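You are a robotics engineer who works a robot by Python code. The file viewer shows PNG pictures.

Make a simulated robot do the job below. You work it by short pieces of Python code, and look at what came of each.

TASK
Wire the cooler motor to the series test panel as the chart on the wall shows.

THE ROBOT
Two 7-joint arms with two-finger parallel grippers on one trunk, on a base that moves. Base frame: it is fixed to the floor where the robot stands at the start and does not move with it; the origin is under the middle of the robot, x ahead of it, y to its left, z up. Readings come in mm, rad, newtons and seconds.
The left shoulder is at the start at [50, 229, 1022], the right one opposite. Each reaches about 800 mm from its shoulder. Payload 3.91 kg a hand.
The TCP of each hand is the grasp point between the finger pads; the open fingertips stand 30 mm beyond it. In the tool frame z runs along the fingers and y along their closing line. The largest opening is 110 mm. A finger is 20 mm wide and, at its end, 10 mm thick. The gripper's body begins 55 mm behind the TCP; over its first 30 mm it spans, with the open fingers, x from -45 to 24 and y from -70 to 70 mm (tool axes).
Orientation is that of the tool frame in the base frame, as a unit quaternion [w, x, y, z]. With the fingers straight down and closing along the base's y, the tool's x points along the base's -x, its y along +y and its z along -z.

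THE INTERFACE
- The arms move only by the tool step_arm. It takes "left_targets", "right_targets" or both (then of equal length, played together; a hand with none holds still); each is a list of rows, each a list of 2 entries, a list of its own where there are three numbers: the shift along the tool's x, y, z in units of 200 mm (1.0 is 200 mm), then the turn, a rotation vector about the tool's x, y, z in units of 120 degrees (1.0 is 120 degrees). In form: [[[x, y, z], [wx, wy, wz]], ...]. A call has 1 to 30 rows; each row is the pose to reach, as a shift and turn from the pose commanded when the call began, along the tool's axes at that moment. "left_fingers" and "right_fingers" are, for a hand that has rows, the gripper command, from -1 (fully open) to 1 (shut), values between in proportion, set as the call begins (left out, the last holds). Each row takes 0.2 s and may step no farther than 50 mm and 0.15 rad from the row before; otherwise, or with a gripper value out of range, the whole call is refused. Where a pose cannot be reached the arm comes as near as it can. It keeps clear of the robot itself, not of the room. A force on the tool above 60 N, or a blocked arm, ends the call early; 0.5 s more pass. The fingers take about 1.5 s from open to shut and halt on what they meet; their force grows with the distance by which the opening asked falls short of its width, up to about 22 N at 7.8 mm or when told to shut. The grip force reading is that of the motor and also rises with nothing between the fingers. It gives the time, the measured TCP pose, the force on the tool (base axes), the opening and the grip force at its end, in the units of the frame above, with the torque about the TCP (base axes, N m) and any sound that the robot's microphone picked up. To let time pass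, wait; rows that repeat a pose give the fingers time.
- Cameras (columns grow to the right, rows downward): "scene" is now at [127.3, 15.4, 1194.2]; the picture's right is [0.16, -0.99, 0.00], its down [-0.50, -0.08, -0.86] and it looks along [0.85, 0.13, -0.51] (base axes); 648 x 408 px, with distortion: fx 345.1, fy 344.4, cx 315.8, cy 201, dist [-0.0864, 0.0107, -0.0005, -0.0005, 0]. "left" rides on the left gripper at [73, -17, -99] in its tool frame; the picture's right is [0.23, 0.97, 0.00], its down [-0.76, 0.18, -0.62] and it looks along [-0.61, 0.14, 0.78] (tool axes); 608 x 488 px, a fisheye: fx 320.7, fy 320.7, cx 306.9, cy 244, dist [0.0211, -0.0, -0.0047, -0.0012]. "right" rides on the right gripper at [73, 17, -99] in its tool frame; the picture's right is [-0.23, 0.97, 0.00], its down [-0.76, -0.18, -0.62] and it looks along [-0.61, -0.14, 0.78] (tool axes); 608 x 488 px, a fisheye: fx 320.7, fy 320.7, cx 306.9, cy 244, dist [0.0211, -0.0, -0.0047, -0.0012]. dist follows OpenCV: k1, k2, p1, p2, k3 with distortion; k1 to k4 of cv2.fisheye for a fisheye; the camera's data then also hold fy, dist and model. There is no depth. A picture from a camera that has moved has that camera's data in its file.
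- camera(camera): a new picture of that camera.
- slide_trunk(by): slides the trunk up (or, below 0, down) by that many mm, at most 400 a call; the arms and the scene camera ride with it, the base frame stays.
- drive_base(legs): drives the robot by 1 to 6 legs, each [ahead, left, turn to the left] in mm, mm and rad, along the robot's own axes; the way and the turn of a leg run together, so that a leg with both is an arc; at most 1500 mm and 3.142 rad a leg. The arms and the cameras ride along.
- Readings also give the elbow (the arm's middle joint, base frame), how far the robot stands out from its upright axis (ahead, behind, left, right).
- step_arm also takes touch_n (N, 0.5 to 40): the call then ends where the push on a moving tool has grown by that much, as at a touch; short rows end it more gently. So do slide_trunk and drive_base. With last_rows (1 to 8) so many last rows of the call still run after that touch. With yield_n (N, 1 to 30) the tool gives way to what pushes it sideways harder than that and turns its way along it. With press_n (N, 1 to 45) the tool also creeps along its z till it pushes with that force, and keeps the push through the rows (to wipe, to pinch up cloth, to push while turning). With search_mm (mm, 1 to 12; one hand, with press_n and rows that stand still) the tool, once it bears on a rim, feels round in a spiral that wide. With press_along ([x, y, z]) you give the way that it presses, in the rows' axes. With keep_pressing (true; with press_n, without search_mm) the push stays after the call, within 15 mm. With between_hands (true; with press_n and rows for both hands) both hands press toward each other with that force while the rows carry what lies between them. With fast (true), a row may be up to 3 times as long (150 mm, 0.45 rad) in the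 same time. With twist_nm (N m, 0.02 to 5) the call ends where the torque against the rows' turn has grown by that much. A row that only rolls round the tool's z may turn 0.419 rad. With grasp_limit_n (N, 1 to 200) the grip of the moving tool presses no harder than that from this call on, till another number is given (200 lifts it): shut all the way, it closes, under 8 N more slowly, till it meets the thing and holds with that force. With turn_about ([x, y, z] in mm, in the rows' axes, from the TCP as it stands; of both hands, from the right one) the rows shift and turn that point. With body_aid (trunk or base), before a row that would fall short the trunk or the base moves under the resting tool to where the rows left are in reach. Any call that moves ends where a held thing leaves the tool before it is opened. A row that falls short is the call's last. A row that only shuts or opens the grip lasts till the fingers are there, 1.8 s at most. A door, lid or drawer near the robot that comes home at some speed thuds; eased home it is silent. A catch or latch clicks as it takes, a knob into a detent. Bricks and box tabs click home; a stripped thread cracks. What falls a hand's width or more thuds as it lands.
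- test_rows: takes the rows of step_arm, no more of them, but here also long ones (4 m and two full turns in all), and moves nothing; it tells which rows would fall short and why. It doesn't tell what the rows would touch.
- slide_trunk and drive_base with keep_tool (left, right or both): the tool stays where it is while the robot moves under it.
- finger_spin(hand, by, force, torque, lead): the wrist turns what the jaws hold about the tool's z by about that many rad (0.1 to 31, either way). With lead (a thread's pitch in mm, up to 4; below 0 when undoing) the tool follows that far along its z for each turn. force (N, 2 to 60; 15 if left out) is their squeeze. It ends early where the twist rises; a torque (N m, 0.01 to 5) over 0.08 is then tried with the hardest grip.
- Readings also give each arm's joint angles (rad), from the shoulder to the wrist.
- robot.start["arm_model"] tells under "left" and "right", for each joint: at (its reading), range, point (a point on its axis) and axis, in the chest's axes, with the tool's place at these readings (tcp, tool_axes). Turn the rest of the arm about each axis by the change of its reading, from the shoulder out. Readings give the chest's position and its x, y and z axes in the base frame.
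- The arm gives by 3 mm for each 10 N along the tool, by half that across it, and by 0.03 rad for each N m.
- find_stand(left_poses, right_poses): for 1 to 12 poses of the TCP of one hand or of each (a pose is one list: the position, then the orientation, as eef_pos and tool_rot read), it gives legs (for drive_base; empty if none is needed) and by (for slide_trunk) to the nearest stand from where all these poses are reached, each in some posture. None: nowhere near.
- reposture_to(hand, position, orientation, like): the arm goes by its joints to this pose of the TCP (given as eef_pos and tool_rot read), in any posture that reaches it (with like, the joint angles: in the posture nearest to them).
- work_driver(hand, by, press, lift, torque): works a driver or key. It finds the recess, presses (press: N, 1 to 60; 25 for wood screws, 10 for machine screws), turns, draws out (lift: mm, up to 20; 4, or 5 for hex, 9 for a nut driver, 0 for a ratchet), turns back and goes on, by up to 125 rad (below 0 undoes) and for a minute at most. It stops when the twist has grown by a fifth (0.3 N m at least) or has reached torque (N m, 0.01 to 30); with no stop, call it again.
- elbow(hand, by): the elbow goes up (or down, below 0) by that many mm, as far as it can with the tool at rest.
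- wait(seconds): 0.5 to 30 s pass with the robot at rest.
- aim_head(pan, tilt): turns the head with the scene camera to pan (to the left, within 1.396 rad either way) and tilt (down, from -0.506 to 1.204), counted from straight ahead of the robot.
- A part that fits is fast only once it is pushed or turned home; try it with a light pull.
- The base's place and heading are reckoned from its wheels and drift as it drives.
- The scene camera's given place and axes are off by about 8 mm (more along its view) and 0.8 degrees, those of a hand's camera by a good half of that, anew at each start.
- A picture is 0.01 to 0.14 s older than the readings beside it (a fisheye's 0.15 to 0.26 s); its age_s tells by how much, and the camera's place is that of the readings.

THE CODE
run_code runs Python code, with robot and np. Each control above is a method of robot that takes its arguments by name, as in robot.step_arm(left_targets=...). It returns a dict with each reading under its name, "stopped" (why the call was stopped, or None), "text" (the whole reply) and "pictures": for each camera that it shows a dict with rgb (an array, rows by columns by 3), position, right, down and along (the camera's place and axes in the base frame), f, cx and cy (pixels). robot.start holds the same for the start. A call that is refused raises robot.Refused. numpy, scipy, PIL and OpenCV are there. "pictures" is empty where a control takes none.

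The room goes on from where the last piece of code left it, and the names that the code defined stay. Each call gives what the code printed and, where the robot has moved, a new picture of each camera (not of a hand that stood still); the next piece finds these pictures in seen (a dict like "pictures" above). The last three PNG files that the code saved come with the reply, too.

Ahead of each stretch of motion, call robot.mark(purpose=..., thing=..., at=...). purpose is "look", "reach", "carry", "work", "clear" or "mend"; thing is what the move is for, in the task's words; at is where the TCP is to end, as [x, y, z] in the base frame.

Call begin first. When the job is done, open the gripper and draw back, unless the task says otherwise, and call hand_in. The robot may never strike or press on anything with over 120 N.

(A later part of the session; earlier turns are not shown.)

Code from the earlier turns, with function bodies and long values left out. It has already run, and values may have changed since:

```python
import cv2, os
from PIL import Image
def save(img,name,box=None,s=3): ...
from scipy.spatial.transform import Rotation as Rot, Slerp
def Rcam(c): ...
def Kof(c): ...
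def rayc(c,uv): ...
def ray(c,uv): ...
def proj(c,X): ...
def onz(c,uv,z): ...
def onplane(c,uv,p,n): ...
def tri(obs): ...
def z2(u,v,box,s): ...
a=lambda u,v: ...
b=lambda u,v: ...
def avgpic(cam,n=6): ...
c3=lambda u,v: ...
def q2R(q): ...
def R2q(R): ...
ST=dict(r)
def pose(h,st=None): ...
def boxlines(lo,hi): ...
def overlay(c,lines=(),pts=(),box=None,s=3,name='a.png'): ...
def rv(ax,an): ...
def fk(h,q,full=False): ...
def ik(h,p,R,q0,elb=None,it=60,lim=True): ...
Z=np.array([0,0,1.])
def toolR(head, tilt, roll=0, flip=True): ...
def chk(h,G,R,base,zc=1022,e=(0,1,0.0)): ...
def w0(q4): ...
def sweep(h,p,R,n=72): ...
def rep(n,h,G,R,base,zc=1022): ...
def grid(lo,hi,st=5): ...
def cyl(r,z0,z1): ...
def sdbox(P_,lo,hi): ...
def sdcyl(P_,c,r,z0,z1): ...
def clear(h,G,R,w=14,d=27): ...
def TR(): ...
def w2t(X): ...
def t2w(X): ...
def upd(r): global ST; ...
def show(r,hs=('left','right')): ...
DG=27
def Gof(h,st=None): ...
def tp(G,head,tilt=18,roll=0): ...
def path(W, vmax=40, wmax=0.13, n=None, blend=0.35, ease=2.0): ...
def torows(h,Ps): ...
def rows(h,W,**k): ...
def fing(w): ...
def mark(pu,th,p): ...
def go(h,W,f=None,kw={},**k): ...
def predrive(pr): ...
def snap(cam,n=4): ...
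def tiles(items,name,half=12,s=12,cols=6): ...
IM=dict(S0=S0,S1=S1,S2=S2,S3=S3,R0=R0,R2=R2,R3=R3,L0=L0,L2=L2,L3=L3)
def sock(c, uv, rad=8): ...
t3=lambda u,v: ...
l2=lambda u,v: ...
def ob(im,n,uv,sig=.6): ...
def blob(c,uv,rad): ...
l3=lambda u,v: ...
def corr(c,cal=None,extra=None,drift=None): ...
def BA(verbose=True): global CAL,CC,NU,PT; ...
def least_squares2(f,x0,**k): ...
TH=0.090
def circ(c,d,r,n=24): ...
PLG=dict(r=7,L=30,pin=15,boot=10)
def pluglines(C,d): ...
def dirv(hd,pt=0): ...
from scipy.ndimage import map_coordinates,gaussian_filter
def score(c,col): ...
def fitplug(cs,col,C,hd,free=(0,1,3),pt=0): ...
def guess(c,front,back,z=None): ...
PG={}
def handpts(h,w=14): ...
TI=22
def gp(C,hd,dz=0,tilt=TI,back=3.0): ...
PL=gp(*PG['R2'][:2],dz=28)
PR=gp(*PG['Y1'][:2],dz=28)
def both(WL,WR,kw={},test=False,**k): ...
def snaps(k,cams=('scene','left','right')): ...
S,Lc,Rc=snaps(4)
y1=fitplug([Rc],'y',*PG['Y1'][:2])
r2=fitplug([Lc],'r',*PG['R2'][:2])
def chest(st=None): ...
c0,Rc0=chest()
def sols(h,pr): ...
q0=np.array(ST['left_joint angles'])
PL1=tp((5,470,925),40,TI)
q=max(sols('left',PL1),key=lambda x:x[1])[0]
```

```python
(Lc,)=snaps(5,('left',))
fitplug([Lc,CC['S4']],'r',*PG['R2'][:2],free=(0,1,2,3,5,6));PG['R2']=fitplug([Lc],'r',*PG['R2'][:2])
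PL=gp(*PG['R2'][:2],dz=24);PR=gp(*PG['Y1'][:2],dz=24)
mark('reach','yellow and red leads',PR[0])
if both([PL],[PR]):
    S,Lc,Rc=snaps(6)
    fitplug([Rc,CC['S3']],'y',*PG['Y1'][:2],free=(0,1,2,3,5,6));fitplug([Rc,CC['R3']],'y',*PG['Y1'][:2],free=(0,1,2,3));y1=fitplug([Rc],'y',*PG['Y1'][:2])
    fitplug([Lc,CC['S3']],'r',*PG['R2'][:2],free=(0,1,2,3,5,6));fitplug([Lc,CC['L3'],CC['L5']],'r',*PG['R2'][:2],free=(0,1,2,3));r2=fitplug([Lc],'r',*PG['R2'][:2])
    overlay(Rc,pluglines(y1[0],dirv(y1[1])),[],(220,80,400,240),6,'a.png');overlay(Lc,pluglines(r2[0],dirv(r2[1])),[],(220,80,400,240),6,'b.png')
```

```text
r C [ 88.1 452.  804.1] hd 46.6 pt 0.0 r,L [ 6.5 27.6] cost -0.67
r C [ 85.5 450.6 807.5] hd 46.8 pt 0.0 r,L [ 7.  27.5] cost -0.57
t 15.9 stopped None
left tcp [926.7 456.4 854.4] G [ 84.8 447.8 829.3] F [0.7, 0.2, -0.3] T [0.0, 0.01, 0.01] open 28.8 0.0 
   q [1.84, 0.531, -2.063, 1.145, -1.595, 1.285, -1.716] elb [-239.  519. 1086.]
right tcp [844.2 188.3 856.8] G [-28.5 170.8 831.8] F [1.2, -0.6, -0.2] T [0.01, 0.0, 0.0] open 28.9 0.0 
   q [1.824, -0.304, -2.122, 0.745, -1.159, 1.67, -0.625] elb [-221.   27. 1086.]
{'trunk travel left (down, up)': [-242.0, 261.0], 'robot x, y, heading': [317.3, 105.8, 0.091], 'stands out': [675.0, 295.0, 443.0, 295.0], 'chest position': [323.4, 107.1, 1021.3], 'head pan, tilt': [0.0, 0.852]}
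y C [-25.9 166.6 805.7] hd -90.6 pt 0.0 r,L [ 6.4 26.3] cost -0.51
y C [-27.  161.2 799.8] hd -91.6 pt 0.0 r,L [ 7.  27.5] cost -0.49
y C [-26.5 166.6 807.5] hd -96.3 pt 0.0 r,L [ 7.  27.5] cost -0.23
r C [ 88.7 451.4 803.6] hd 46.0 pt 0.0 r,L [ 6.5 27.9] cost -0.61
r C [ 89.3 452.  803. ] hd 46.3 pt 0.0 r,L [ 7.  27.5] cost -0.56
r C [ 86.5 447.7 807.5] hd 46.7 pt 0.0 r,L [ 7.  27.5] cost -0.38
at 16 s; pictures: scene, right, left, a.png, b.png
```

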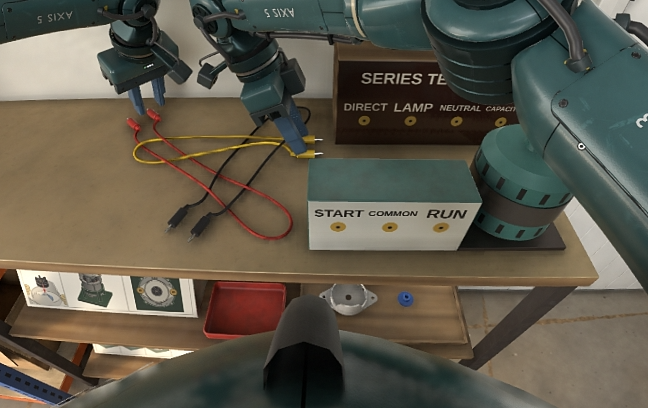

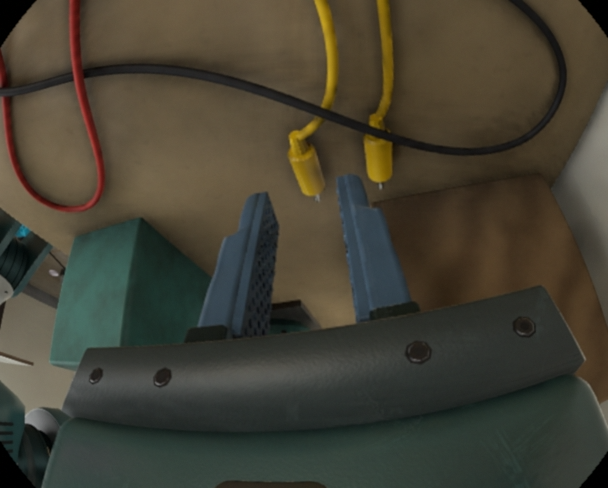

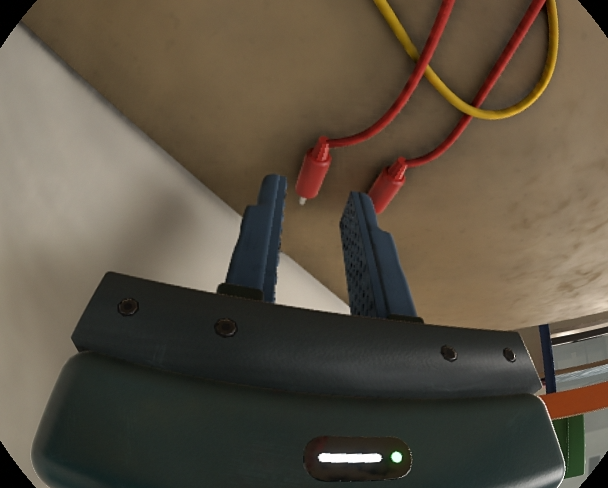

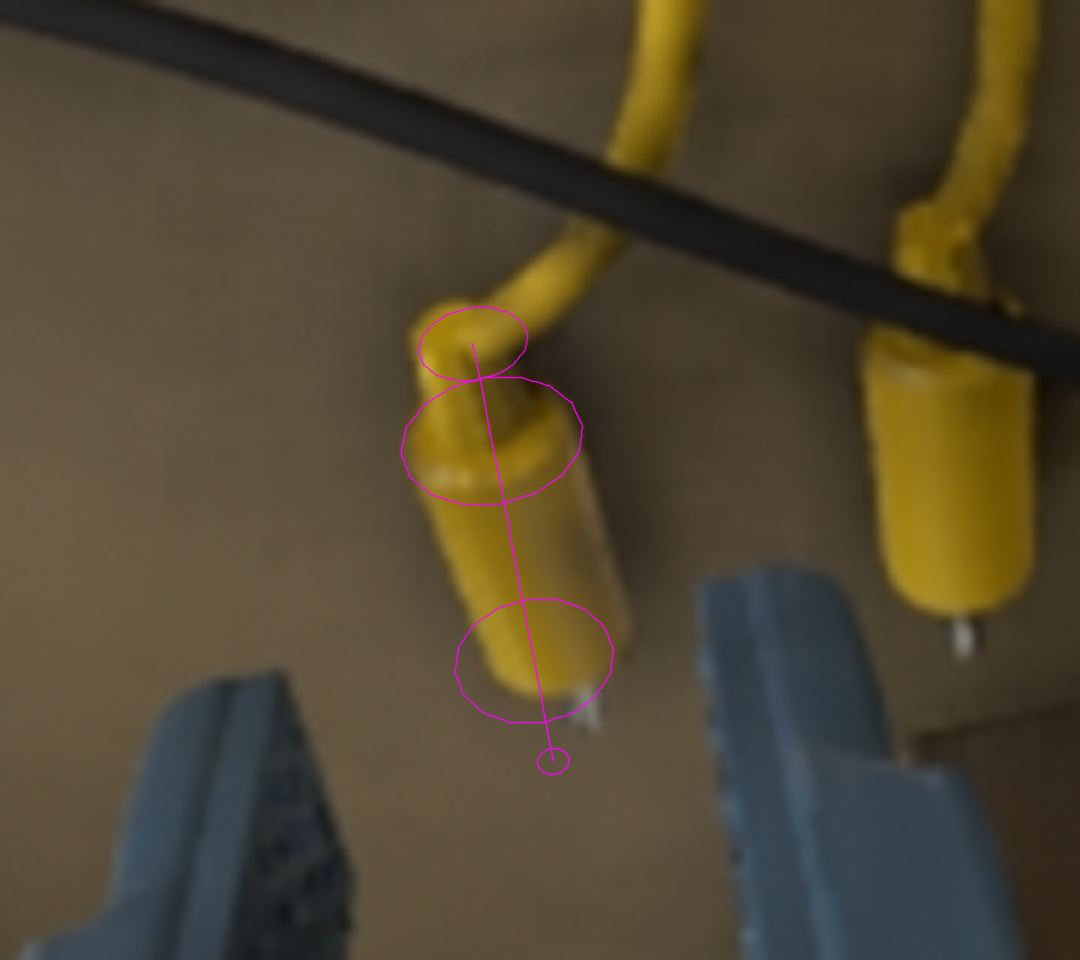

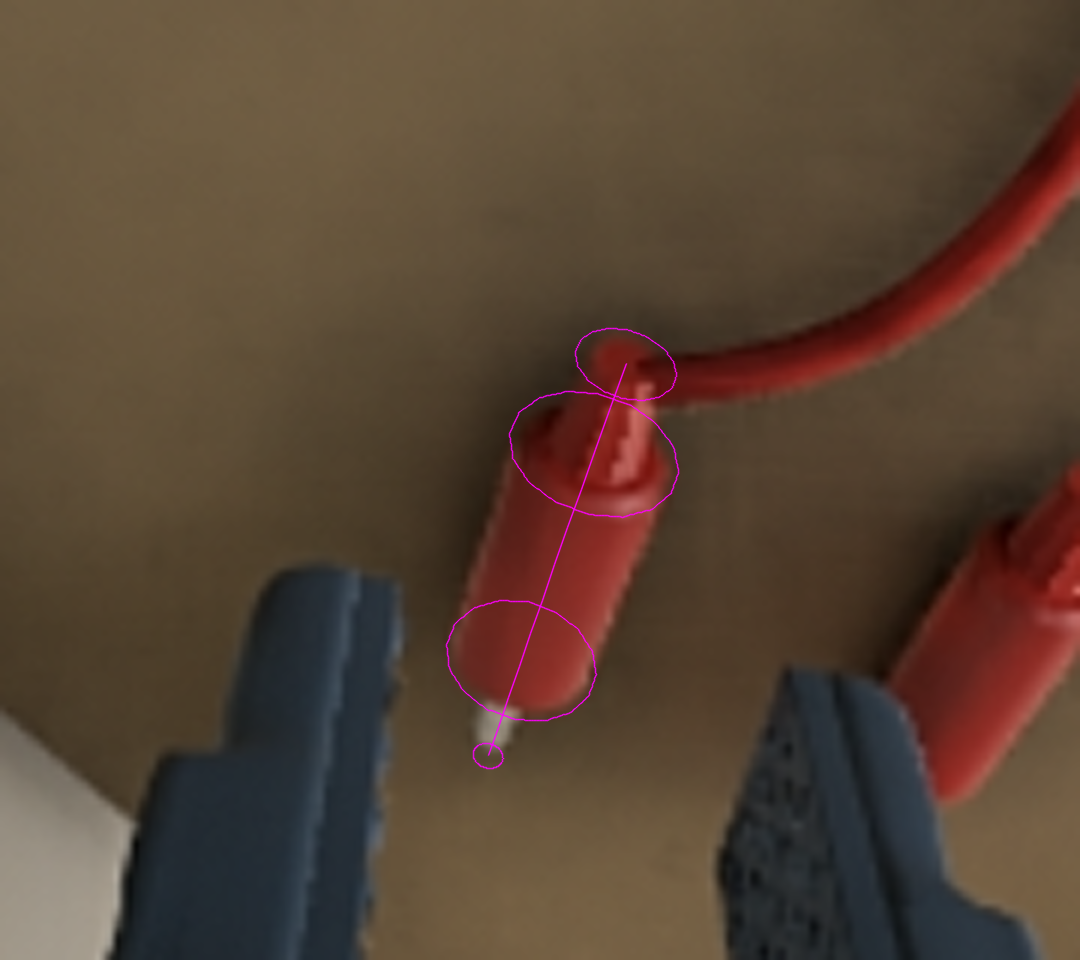

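```python
PLG.update(r=6.5)
def down(h,pr,fast_to,slow_to,tn=2.5,step=1.2):
    # pr: pose with xy/orientation; heights of G
    p,R=pr;g=(p+R[:,2]*DG)[2];at=lambda z:(p+Z*(z-g),R)
    z0=Gof(h)[2];n=max(2,int(np.ceil((z0-fast_to)/5)))
    Ps=[at(z) for z in np.linspace(z0,fast_to,n+1)[1:]]+[at(z) for z in np.arange(fast_to-step,slow_to-.01,-step)]
    r=upd(robot.step_arm(**{h+'_targets':torows(h,Ps)},touch_n=tn));show(r,(h,));return r
PR=tp((-26.3,168.3,806),-90.8,TI)
mark('reach','yellow lead',PR[0])
r=down('right',PR,812,799)
```

```text
t 18.9 stopped stopped in row 13 (right hand): the force on the tool changed by as much as was asked; the commanded pose now lies on the row's line, as far along as the tool got
right tcp [849.  184.5 831.8] G [-24.  166.6 806.8] F [-0.2, 0.4, 1.0] T [0.02, -0.02, -0.02] open 28.9 0.0 
   q [1.754, -0.29, -2.086, 0.74, -1.243, 1.655, -0.614] elb [-216.   23. 1067.]
{'trunk travel left (down, up)': [-242.0, 261.0], 'robot x, y, heading': [317.3, 105.8, 0.091], 'stands out': [675.0, 295.0, 443.0, 295.0], 'chest position': [323.4, 107.1, 1021.2], 'head pan, tilt': [0.0, 0.852], 'stopped in row 13 (right hand)': "the force on the tool changed by as much as was asked; the commanded pose now lies on the row's line, as far along as the tool got"}
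at 19 s; pictures: scene, right
```

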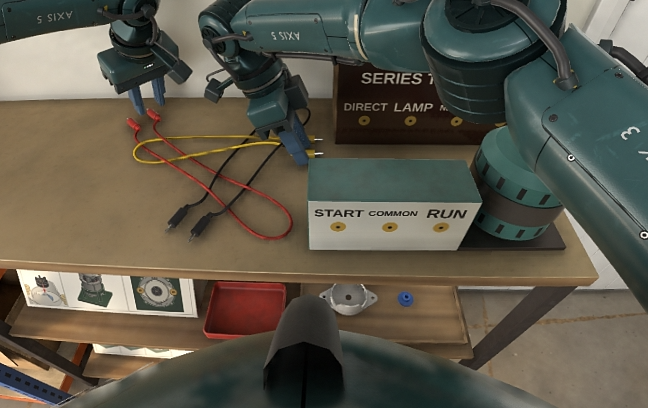

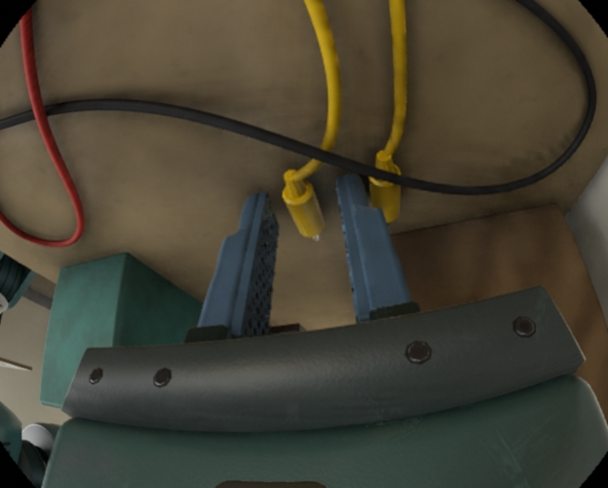

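```python
ZP=806.5
CMD={'left':PL,'right':tp((-25.1,166.0,806.6),-90.8,TI)}
def torows(h,Ps):
    p0,R0_=CMD[h]
    return [[(R0_.T@(p-p0)/200).tolist(),(Rot.from_matrix(R0_.T@R).as_rotvec()/np.radians(120)).tolist()] for p,R in Ps]
def rows(h,W,**k): return torows(h,path([CMD[h]]+list(W),**k))
def step(**a_):
    r=upd(robot.step_arm(**a_))
    for h in('left','right'):
        if h+'_targets' in a_:
            p0,R0_=CMD[h];Ps=[(p0,R0_)]+[(p0+R0_@np.array(t)*200,R0_@Rot.from_rotvec(np.array(w)*np.radians(120)).as_matrix()) for t,w in a_[h+'_targets']]
            pm,Rm=pose(h)
            if 'press_n' in a_: CMD[h]=(pm,Ps[-1][1])
            elif r['stopped']:
                best=None
                for (pa,Ra),(pb,Rb) in zip(Ps[:-1],Ps[1:]):
                    d=pb-pa;t=np.clip((pm-pa)@d/(d@d+1e-9),0,1);e=np.linalg.norm(pa+t*d-pm)
                    if best is None or e<best[0]:best=(e,pa+t*d,Slerp([0,1],Rot.from_matrix([Ra,Rb]))(t).as_matrix())
                CMD[h]=best[1:]
            else: CMD[h]=Ps[-1]
            print(h,'meas-cmd',(TR().T@(pm-CMD[h][0])).round(1),np.degrees(TR().T@Rot.from_matrix(Rm@CMD[h][1].T).as_rotvec()).round(2))
    show(r,[h for h in('left','right') if h+'_targets' in a_]);return r
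def go(h,W,f=None,kw={},**k):
    a_={h+'_targets':rows(h,W,**k)};t=robot.test_rows(**a_)['text']
    if 'every row' not in t: print(t);return
    if f is not None:a_[h+'_fingers']=f
    return step(**a_,**kw)
def both(WL,WR,kw={},test=False,**k):
    n=max(len(rows('left',WL,**k)),len(rows('right',WR,**k)));a_=dict(left_targets=rows('left',WL,n=n,**k),right_targets=rows('right',WR,n=n,**k))
    t=robot.test_rows(**a_)['text']
    if test or 'every row' not in t: print(n,t);return
    return step(**a_,**kw)
def down(h,pr,fast_to,slow_to,tn=2.5,st=1.2):
    p,R=pr;g=(p+R[:,2]*DG)[2];at=lambda z:(p+Z*(z-g),R)
    z0=Gof(h)[2];n=max(2,int(np.ceil((z0-fast_to)/5)))
    Ps=[at(z) for z in np.linspace(z0,fast_to,n+1)[1:]]+[at(z) for z in np.linspace(fast_to,slow_to,1+int(np.ceil((fast_to-slow_to)/st)))[1:]]
    return step(**{h+'_targets':torows(h,Ps)},touch_n=tn)
PL=gp(t2w((87.3,450,806.5)),np.radians(46.3)+TH)
mark('reach','red lead',PL[0])
r=down('left',PL,812,803)
```

```text
left meas-cmd [ 0.   0.8 -0. ] [ 0.    0.12 -0.14]
t 21.4 stopped stopped in row 10 (left hand): the force on the tool changed by as much as was asked; the commanded pose now lies on the row's line, as far along as the tool got
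left tcp [926.9 457.3 831.7] G [ 85.2 448.6 806.7] F [-0.7, -0.8, 1.1] T [-0.03, -0.01, 0.01] open 28.8 0.1 
   q [1.801, 0.529, -2.068, 1.143, -1.614, 1.246, -1.705] elb [-233.  517. 1077.]
{'trunk travel left (down, up)': [-242.0, 261.0], 'robot x, y, heading': [317.3, 105.8, 0.091], 'stands out': [675.0, 295.0, 443.0, 295.0], 'chest position': [323.4, 107.1, 1021.2], 'head pan, tilt': [0.0, 0.852], 'stopped in row 10 (left hand)': "the force on the tool changed by as much as was asked; the commanded pose now lies on the row's line, as far along as the tool got"}
at 21 s; pictures: scene, left
```

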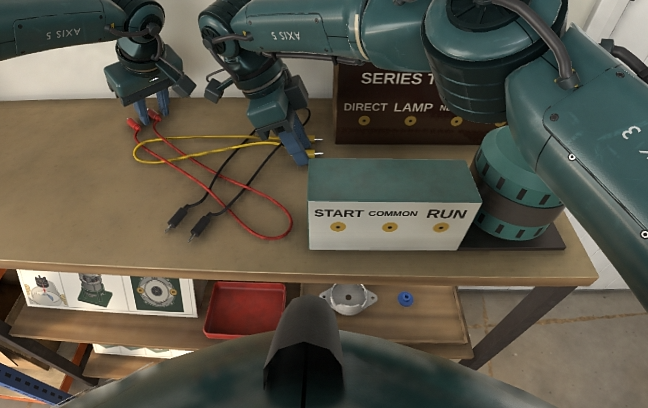

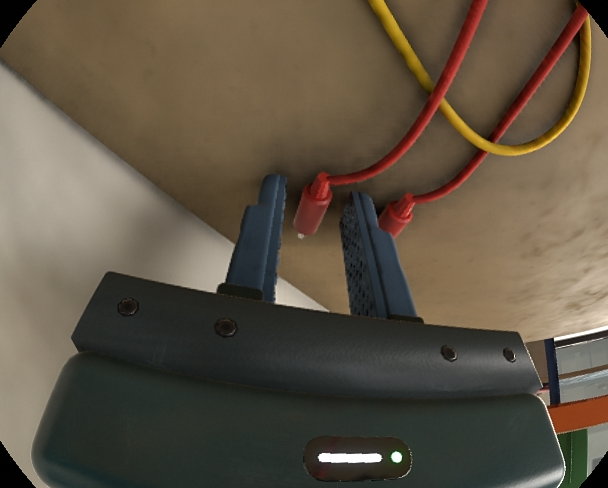

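```python
S,Lc,Rc=snaps(7)
PR=tp((-26.0,167.5,807.0),-90.8,TI);PL=(CMD['left'][0]+Z*.3,CMD['left'][1])
mark('reach','yellow and red leads',PR[0])
r=step(left_targets=torows('left',[PL]),right_targets=torows('right',[PR]),left_fingers=1,right_fingers=1)
S,Lc,Rc=snaps(8)
save(Rc['rgb'],'a.png',(240,130,380,270),7);save(Lc['rgb'],'b.png',(240,130,380,270),7)
```

```text
left meas-cmd [ 0.7  1.5 -0.6] [ 0.    0.12 -0.14]
right meas-cmd [-0.1  0.5  0.4] [ 0.06  0.02 -0.4 ]
t 22.2 stopped None
left tcp [927.5 458.  831.4] G [ 85.9 449.3 806.4] F [0.4, -0.5, -0.5] T [-0.05, 0.0, 0.01] open 11.4 22.1 
   q [1.799, 0.525, -2.066, 1.136, -1.614, 1.246, -1.709] elb [-236.  518. 1077.]
right tcp [846.7 185.8 832.4] G [-26.2 168.1 807.4] F [0.0, -1.1, 0.5] T [0.0, 0.0, -0.01] open 11.8 22.4 
   q [1.756, -0.291, -2.084, 0.744, -1.241, 1.656, -0.609] elb [-215.   22. 1068.]
{'trunk travel left (down, up)': [-242.0, 261.0], 'robot x, y, heading': [317.3, 105.8, 0.091], 'stands out': [676.0, 295.0, 442.0, 295.0], 'chest position': [323.4, 107.1, 1021.2], 'head pan, tilt': [0.0, 0.852]}
at 23 s; pictures: scene, right, left, a.png, b.png
```

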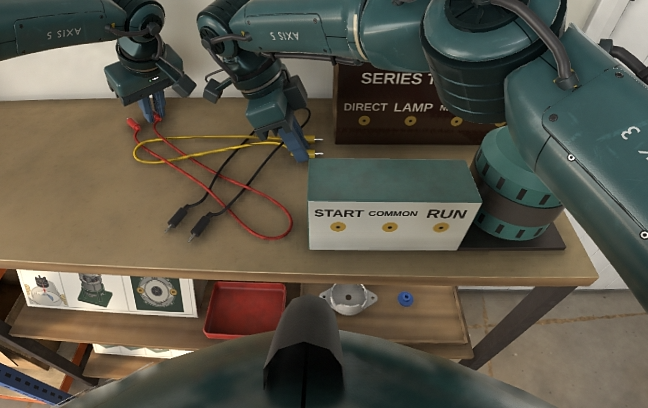

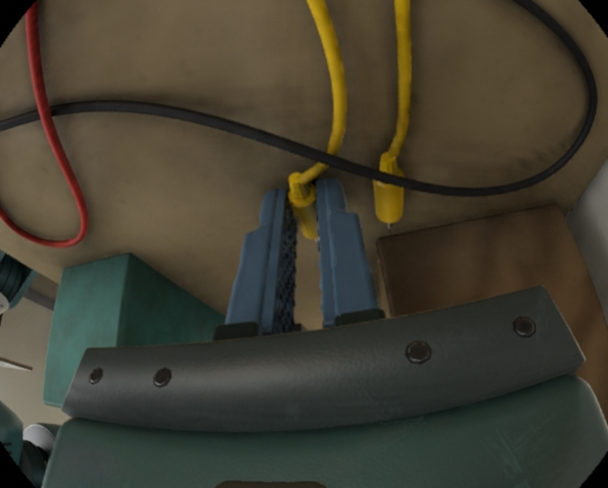

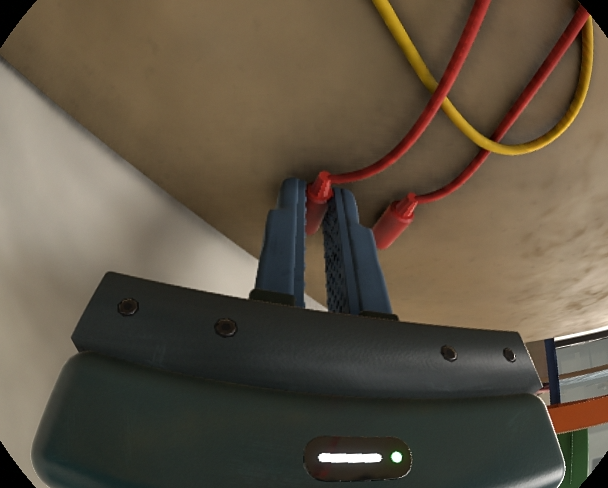

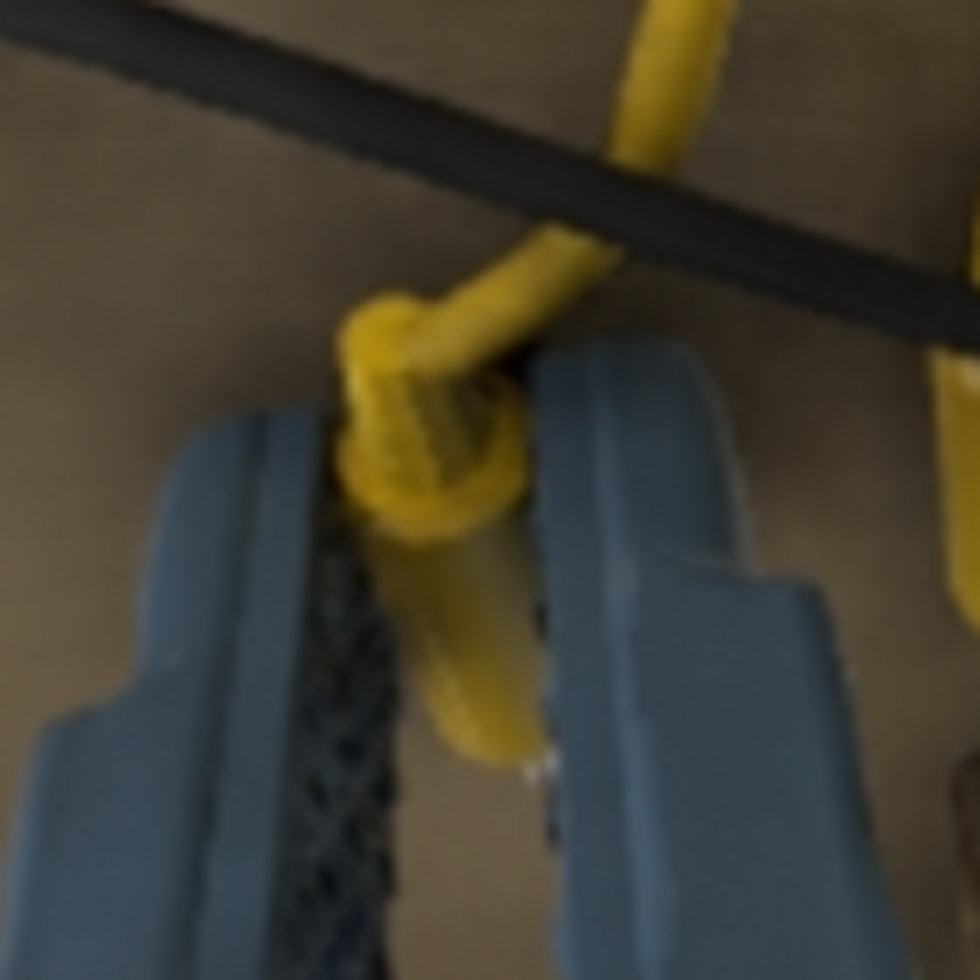

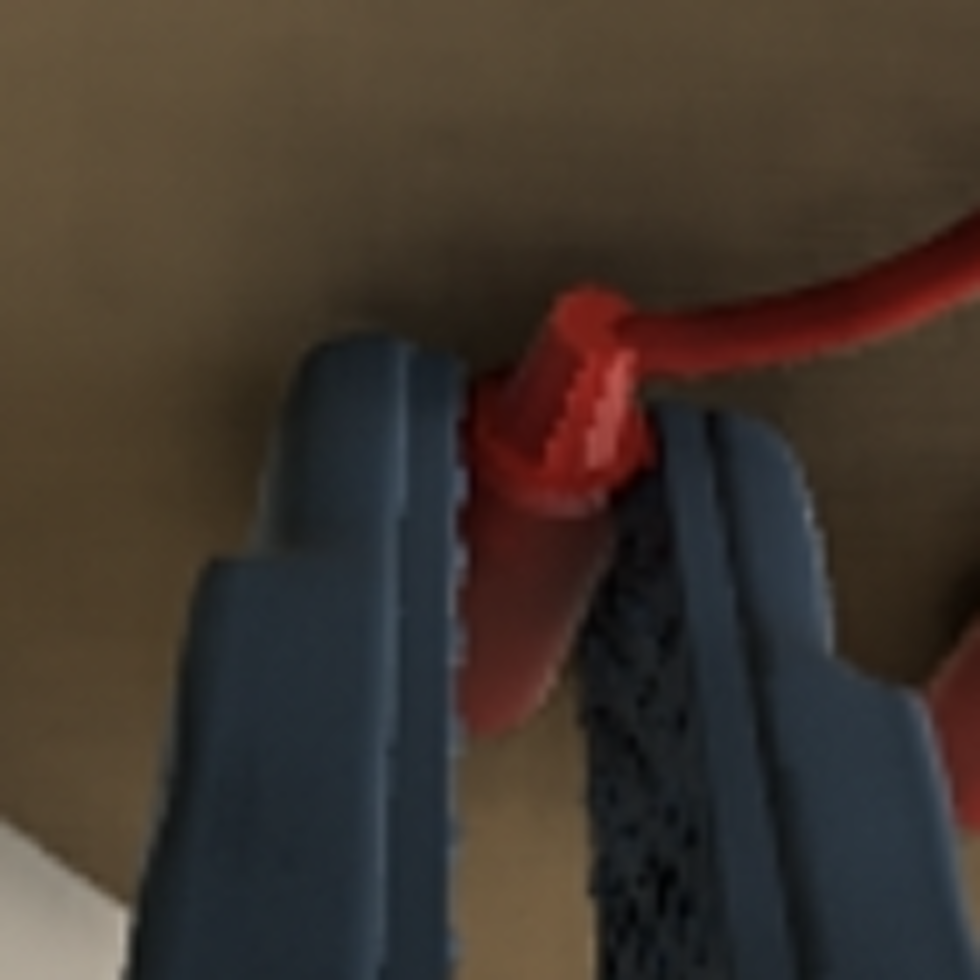

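```python
def pclear(h,W,w=13,**k):
    res={}
    for p,R in path([CMD[h]]+list(W),n=30,**k):
        for d,a_,e in clear(h,w2t(p+R[:,2]*DG),TR().T@R,w): res[(a_,e)]=min(res.get((a_,e),999),d)
    o=sorted([(d,k) for k,d in res.items()])[:4];print(h,o);return o[0][0]
GR={h:dict(pose=pose(h)) for h in('left','right')}
WR=[tp((-32,160,850),-90,TI),tp((-62,30,915),-58,TI,-5)];WL=[tp((78,441,842),42,TI),tp((10,345,870),15,TI,5)]
if min(pclear('right',WR),pclear('left',WL))>5:
    mark('carry','yellow and red leads',WR[-1][0])
    both(WL,WR,vmax=22,wmax=.1)
    S,Lc,Rc=snaps(9);save(S['rgb'],'a.png',(100,0,600,280),4)
```

```text
right [(15, ('body', 'panel')), (19, ('bump', 'panel')), (20, ('fing', 'panel')), (50, ('body', 'box'))]
left [(8, ('body', 'wall')), (19, ('bump', 'wall')), (24, ('fing', 'wall')), (40, ('flange', 'wall'))]
left meas-cmd [ 0.9 -0.   2.1] [-0.03 -0.21 -0.53]
right meas-cmd [0.3 0.  0.3] [ 0.24 -0.07 -0.12]
t 24.4 stopped stopped in row 5 (left hand): the held thing left the tool; the commanded pose is now the measured one
left tcp [907.2 429.2 875.1] G [ 64.6 420.6 850.1] F [-0.2, -0.2, 0.0] T [-0.04, 0.03, 0.02] open 0.0 17.1 
   q [1.902, 0.602, -2.03, 1.346, -1.618, 1.269, -1.773] elb [-250.  539. 1100.]
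right tcp [835.9 146.9 890.1] G [-38.5 130.6 865. ] F [0.0, -0.9, -0.3] T [-0.01, 0.02, -0.01] open 11.8 21.9 
   q [1.944, -0.079, -2.019, 1.126, -1.253, 1.628, -0.618] elb [-214.  -38. 1126.]
{'trunk travel left (down, up)': [-242.0, 261.0], 'robot x, y, heading': [317.3, 105.8, 0.091], 'stands out': [644.0, 295.0, 463.0, 295.0], 'chest position': [322.0, 107.8, 1023.1], 'head pan, tilt': [0.0, 0.852], 'stopped in row 5 (left hand)': 'the held thing left the tool; the commanded pose is now the measured one'}
at 24 s; pictures: scene, right, left, a.png
```

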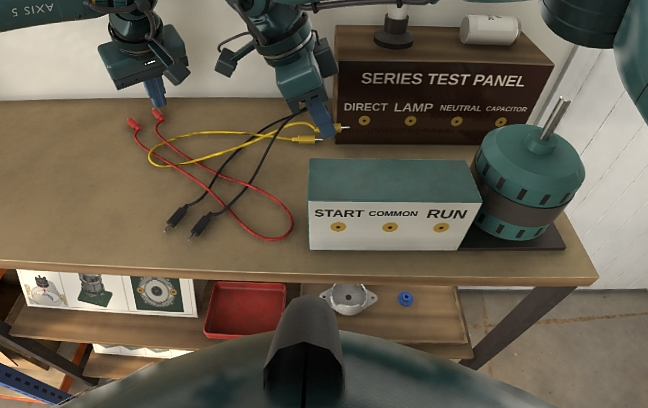

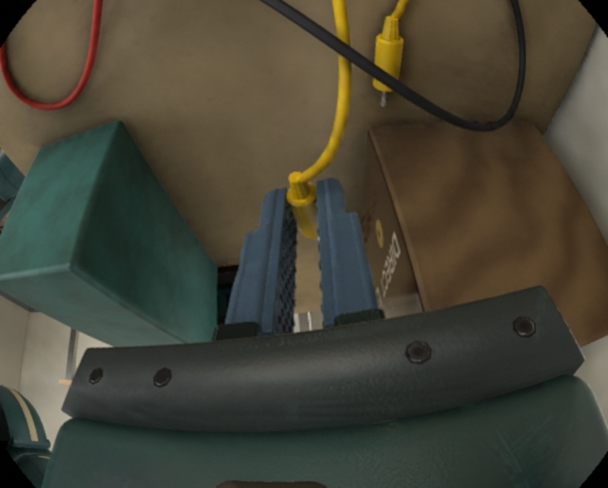

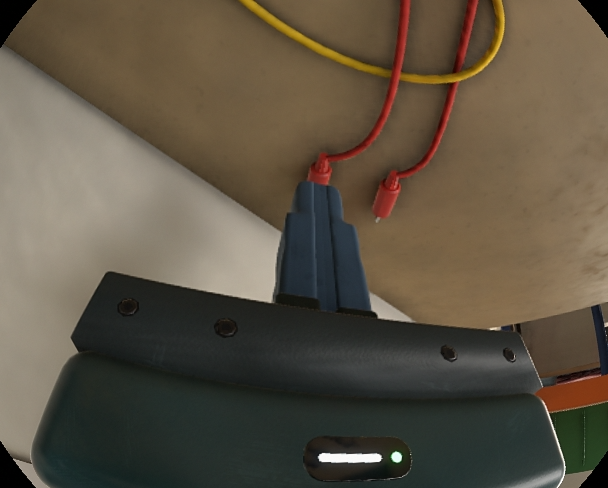

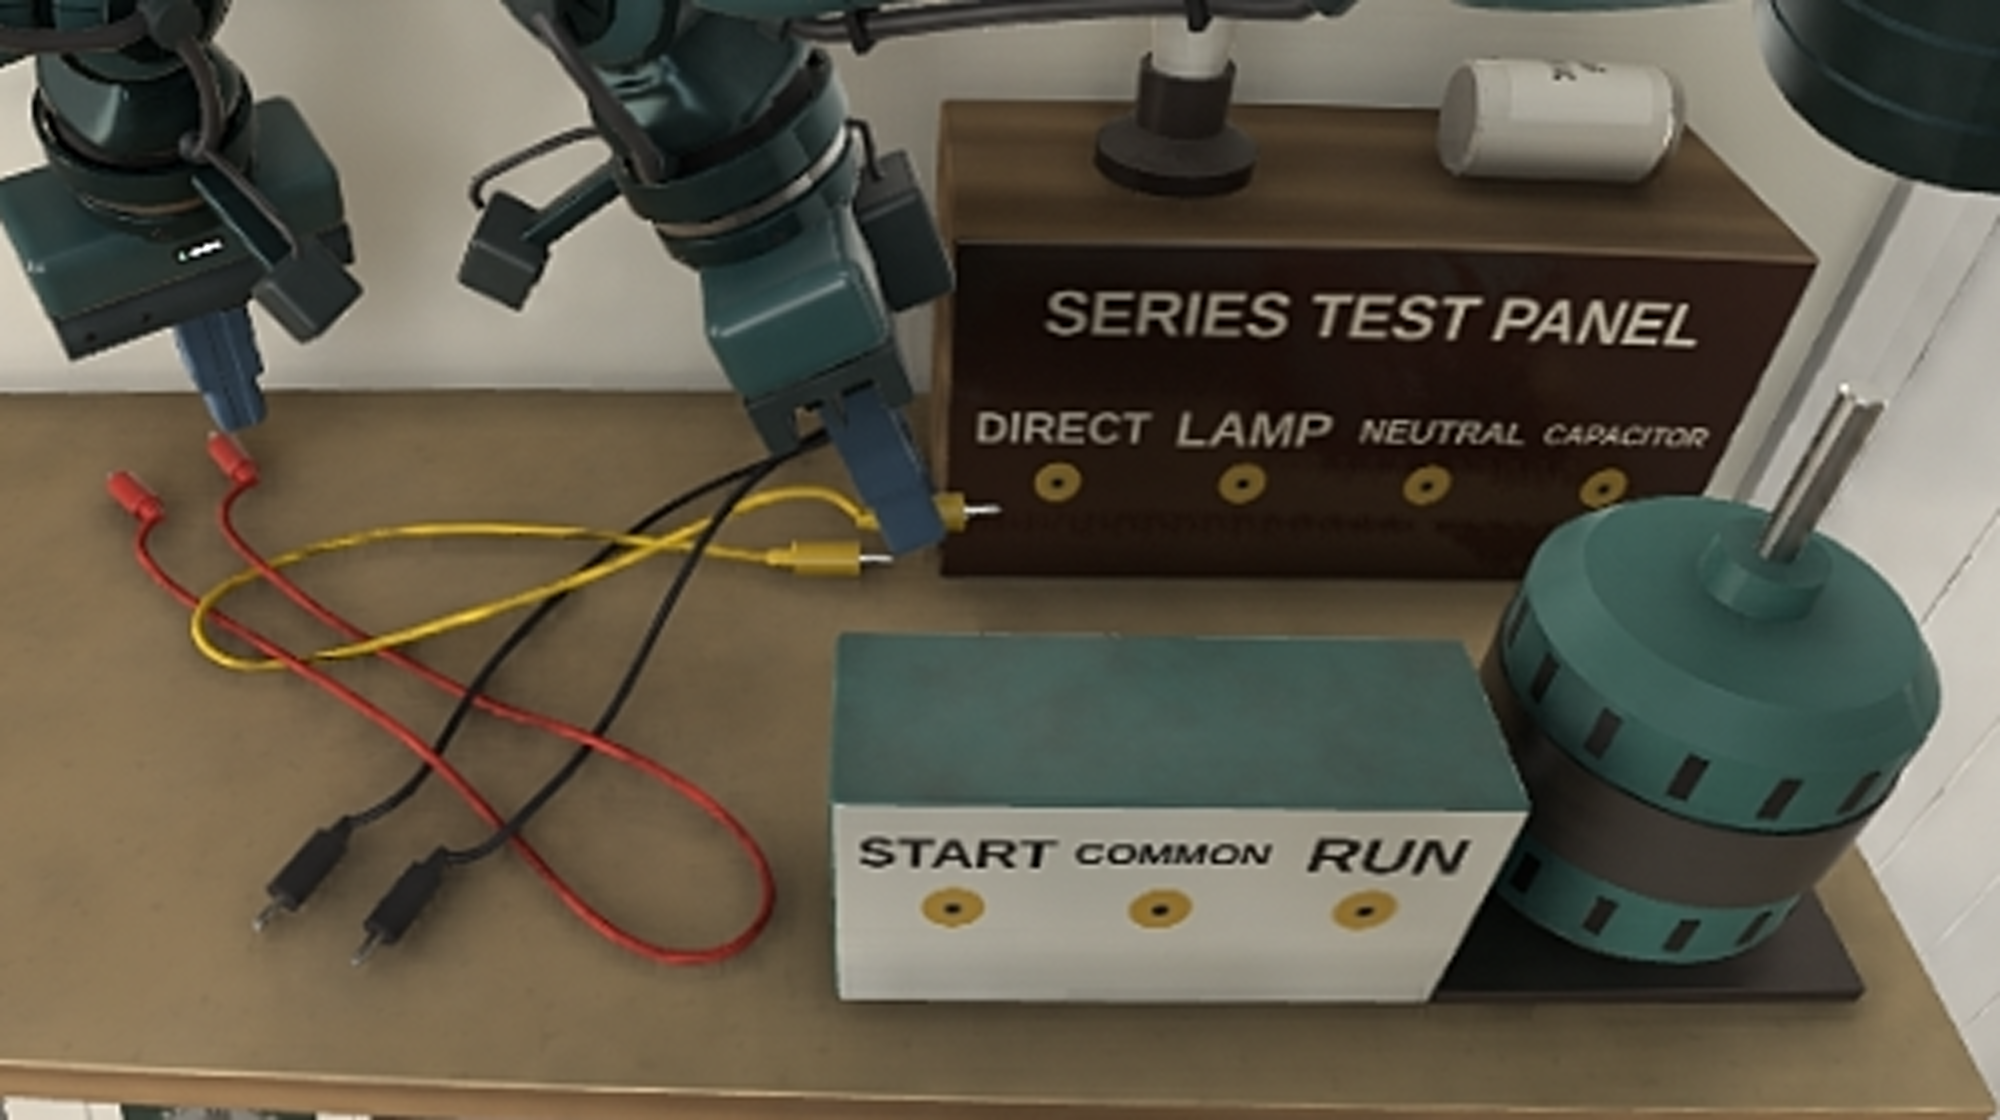

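```python
def fingerlines(h,st):
    p,R=pose(h,st);w=st[h+'_opening']/2+.7;L=[]
    for s in(1,-1):
        Q=[p+R@np.array(x) for x in [(10,s*w,0),(10,s*w,30),(-10,s*w,30),(-10,s*w,0)]];L+=list(zip(Q[:-1],Q[1:]))
    return L
def inhand(h,st,fw=3,up=0,pt=0,tilt=TI):
    p,R=pose(h,st);t=np.radians(tilt);d=R@np.array([-np.cos(t),0,np.sin(t)]);u=R@np.array([-np.sin(t),0,-np.cos(t)]);a_=np.radians(pt)
    return p+R[:,2]*DG+d*fw+u*up,d*np.cos(a_)+u*np.sin(a_)
def multi(items,name,half=45,s=6,gam=.7):
    T=[]
    for c,L,X in items:
        uv=proj(c,X).round().astype(int);hh=half if c['cam']!='scene' else half//2;ss=s*half//hh
        cc=dict(c);pad=200;cc['rgb']=(255*(np.pad(c['rgb'],((pad,pad),(pad,pad),(0,0)))/255.)**gam).astype(np.uint8);cc['cx']=c['cx']+pad;cc['cy']=c['cy']+pad;uv=uv+pad
        overlay(cc,L,[],(uv[0]-hh,uv[1]-hh,uv[0]+hh,uv[1]+hh),ss,'/tmp/t.bmp');T.append(cv2.resize(np.array(Image.open('/tmp/t.bmp')),(2*half*s,2*half*s)))
    Image.fromarray(np.hstack(T)).save(name)
def ih(n,h,**k):
    c=CC[n];C,d=inhand(h,c['st'],**k);return (c,fingerlines(h,c['st'])+pluglines(C,d),C)
multi([ih('R8','right',up=-.9),ih('R9','right',up=-.9),ih('S9','right',up=-.9)],'a.png',48)
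multi([ih('L7','left'),ih('L8','left'),ih('S8','left')],'b.png',48)
```

```text
at 24 s; pictures: a.png, b.png
```

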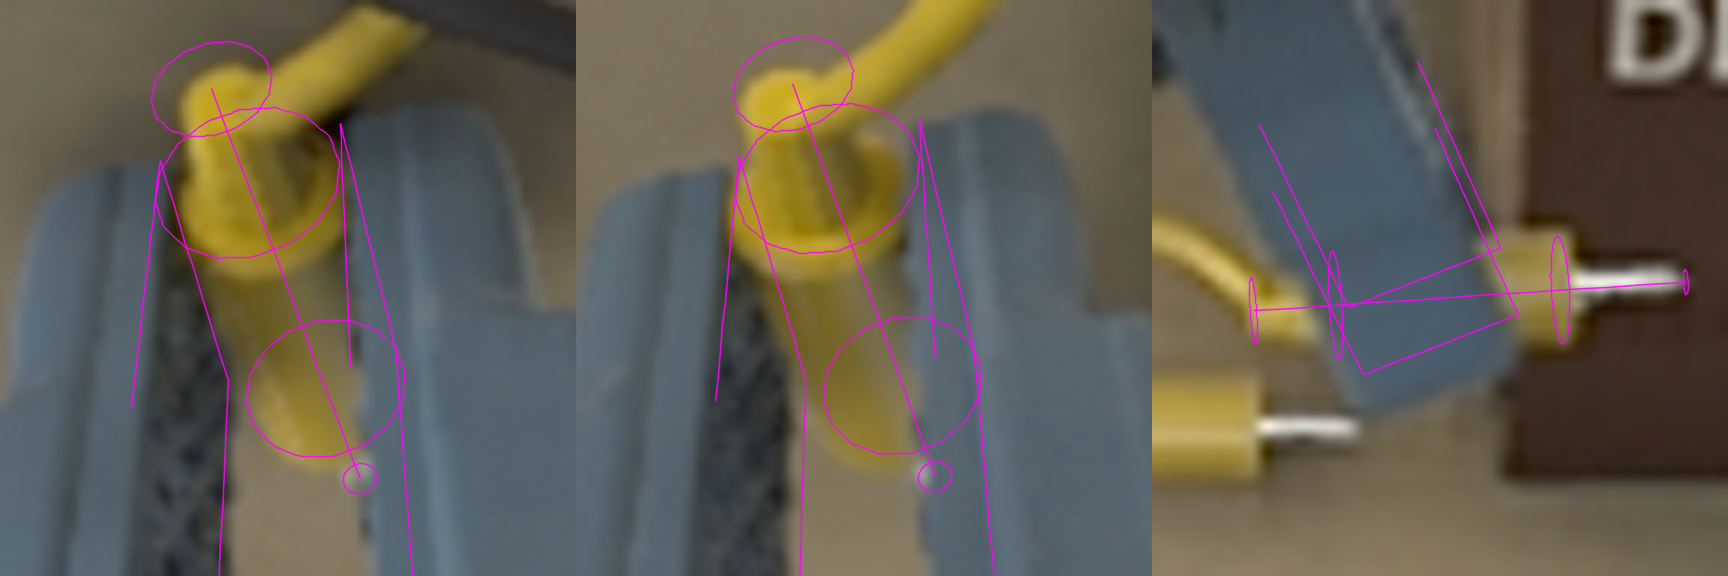

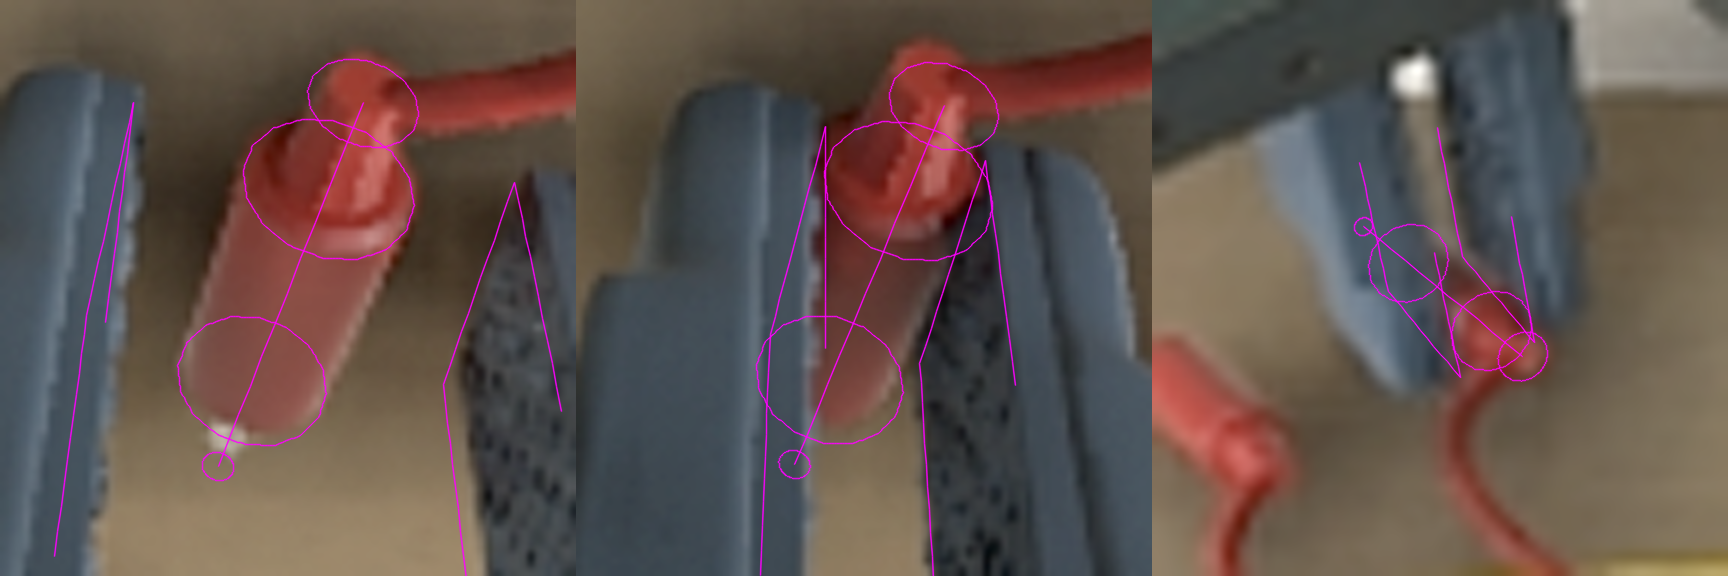

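```python
def tabimg(c):
    im=c['rgb'].astype(float);R_,G_,B_=im[...,0],im[...,1],im[...,2];s=(R_-B_)/(R_+B_+1);t=(R_-G_)/(R_+G_+1)
    m=((s>.08)&(s<.33)&(t<.12)&(t>.02)&(G_>45)).astype(np.uint8);m=cv2.erode(m,np.ones((15,15),np.uint8)).astype(float)
    g=np.log(im.sum(2)+10);hp=gaussian_filter(g,1.0)-gaussian_filter(g,3.5)
    return g,m
def planez(n1,n2,ur,vr,zs=np.arange(790,810,1.)):
    (g1,m1),(g2,m2)=tabimg(CC[n1]),tabimg(CC[n2]);uu,vv=np.meshgrid(np.arange(*ur,.7),np.arange(*vr,.7),indexing='ij');out=[]
    for z in zs:
        X=t2w(np.stack([uu,vv,uu*0+z],-1).reshape(-1,3));A=[];M=1
        for n,g,m in((n1,g1,m1),(n2,g2,m2)):
            p=proj(CC[n],X).T[::-1];w=map_coordinates(g,p,order=1,mode='nearest').reshape(uu.shape);M=M*(map_coordinates(m,p,order=0).reshape(uu.shape))
            hp=gaussian_filter(w,1.2)-gaussian_filter(w,3.5);hp-=gaussian_filter(hp,4);A.append(np.clip(hp,-.01,.01))
        M=cv2.erode(M.astype(np.uint8),np.ones((17,17),np.uint8))>0;out.append(np.corrcoef(A[0][M],A[1][M])[0,1])
    out=np.array(out);k=np.clip(out.argmax(),1,len(zs)-2);dz=.5*(out[k-1]-out[k+1])/(out[k-1]-2*out[k]+out[k+1])
    print(n1,n2,'z',round(zs[k]+dz,1),'ncc',out.max().round(2),out.min().round(2),M.sum())
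for p in [('L3','L5'),('L3','L7'),('L5','L6'),('L5','L7'),('L6','L7'),('L7','L9'),('L5','L9')]: planez(*p,(-60,150),(340,620))
for p in [('R3','R6'),('R3','R7'),('R6','R7'),('R7','R9'),('R3','R9')]: planez(*p,(-150,130),(40,290))
```

```text
L3 L5 z 799.7 ncc 0.55 -0.07 54232
L3 L7 z 799.1 ncc 0.25 -0.06 45937
L5 L6 z 797.2 ncc 0.33 -0.07 46094
L5 L7 z 798.9 ncc 0.46 -0.0 43750
L6 L7 z 803.6 ncc 0.7 0.01 47265
L7 L9 z 798.2 ncc 0.59 0.02 45793
L5 L9 z 799.3 ncc 0.52 -0.04 53102
R3 R6 z 794.9 ncc 0.5 -0.12 10216
R3 R7 z 791.2 ncc 0.04 -0.16 9629
R6 R7 z 806.0 ncc 0.14 0.03 19214
R7 R9 z 798.4 ncc 0.28 -0.09 6911
R3 R9 z 800.1 ncc 0.42 -0.01 17920
at 24 s; pictures: none, as the robot has not moved
```

```python
ZP=805.6
C,hd,_=fitplug([CC['S9']],'r',t2w((80,440,804)),np.radians(45)+TH)
bt=onz(CC['L9'],(323,157),ZP);print('boot',w2t(bt),'centre from boot',w2t(bt+dirv(hd)*23.7))
PL=gp(np.r_[C[:2],ZP],hd,dz=22,tilt=20,back=1)
mark('mend','red lead',PL[0])
go('left',[PL],f=fing(27),vmax=15)
S,Lc,Rc=snaps(10)
r2=fitplug([Lc],'r',np.r_[C[:2],ZP],hd);fitplug([Lc,CC['S9']],'r',C,hd,free=(0,1,2,3,5,6))
multi([(Lc,pluglines(r2[0],dirv(r2[1])),r2[0]),ih('R9','right'),ih('R10','right')],'a.png',48)
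```

```text
r C [ 86.7 442.8 804. ] hd 39.6 pt 0.0 r,L [ 6.5 27.5] cost -0.65
boot [ 68.077 427.143 805.6  ] centre from boot [ 86.349 442.238 805.6  ]
left meas-cmd [-1.8 -3.2  2.2] [-0.01 -0.14 -0.46]
t 25.7 stopped None
left tcp [926.4 448.9 855.2] G [ 84.3 438.9 829.8] F [-0.2, 0.8, -0.1] T [0.02, -0.02, -0.01] open 27.1 0.0 
   q [1.829, 0.548, -2.025, 1.157, -1.581, 1.265, -1.85] elb [-236.  522. 1084.]
{'trunk travel left (down, up)': [-242.0, 261.0], 'robot x, y, heading': [317.3, 105.8, 0.091], 'stands out': [672.0, 295.0, 447.0, 295.0], 'chest position': [321.8, 107.6, 1023.1], 'head pan, tilt': [0.0, 0.852]}
r C [ 87.4 441.6 805.6] hd 39.7 pt 0.0 r,L [ 6.5 27.5] cost -0.52
r C [ 89.8 444.5 802. ] hd 39.4 pt 0.0 r,L [ 6.4 28.3] cost -0.59
at 26 s; pictures: scene, left, a.png
```

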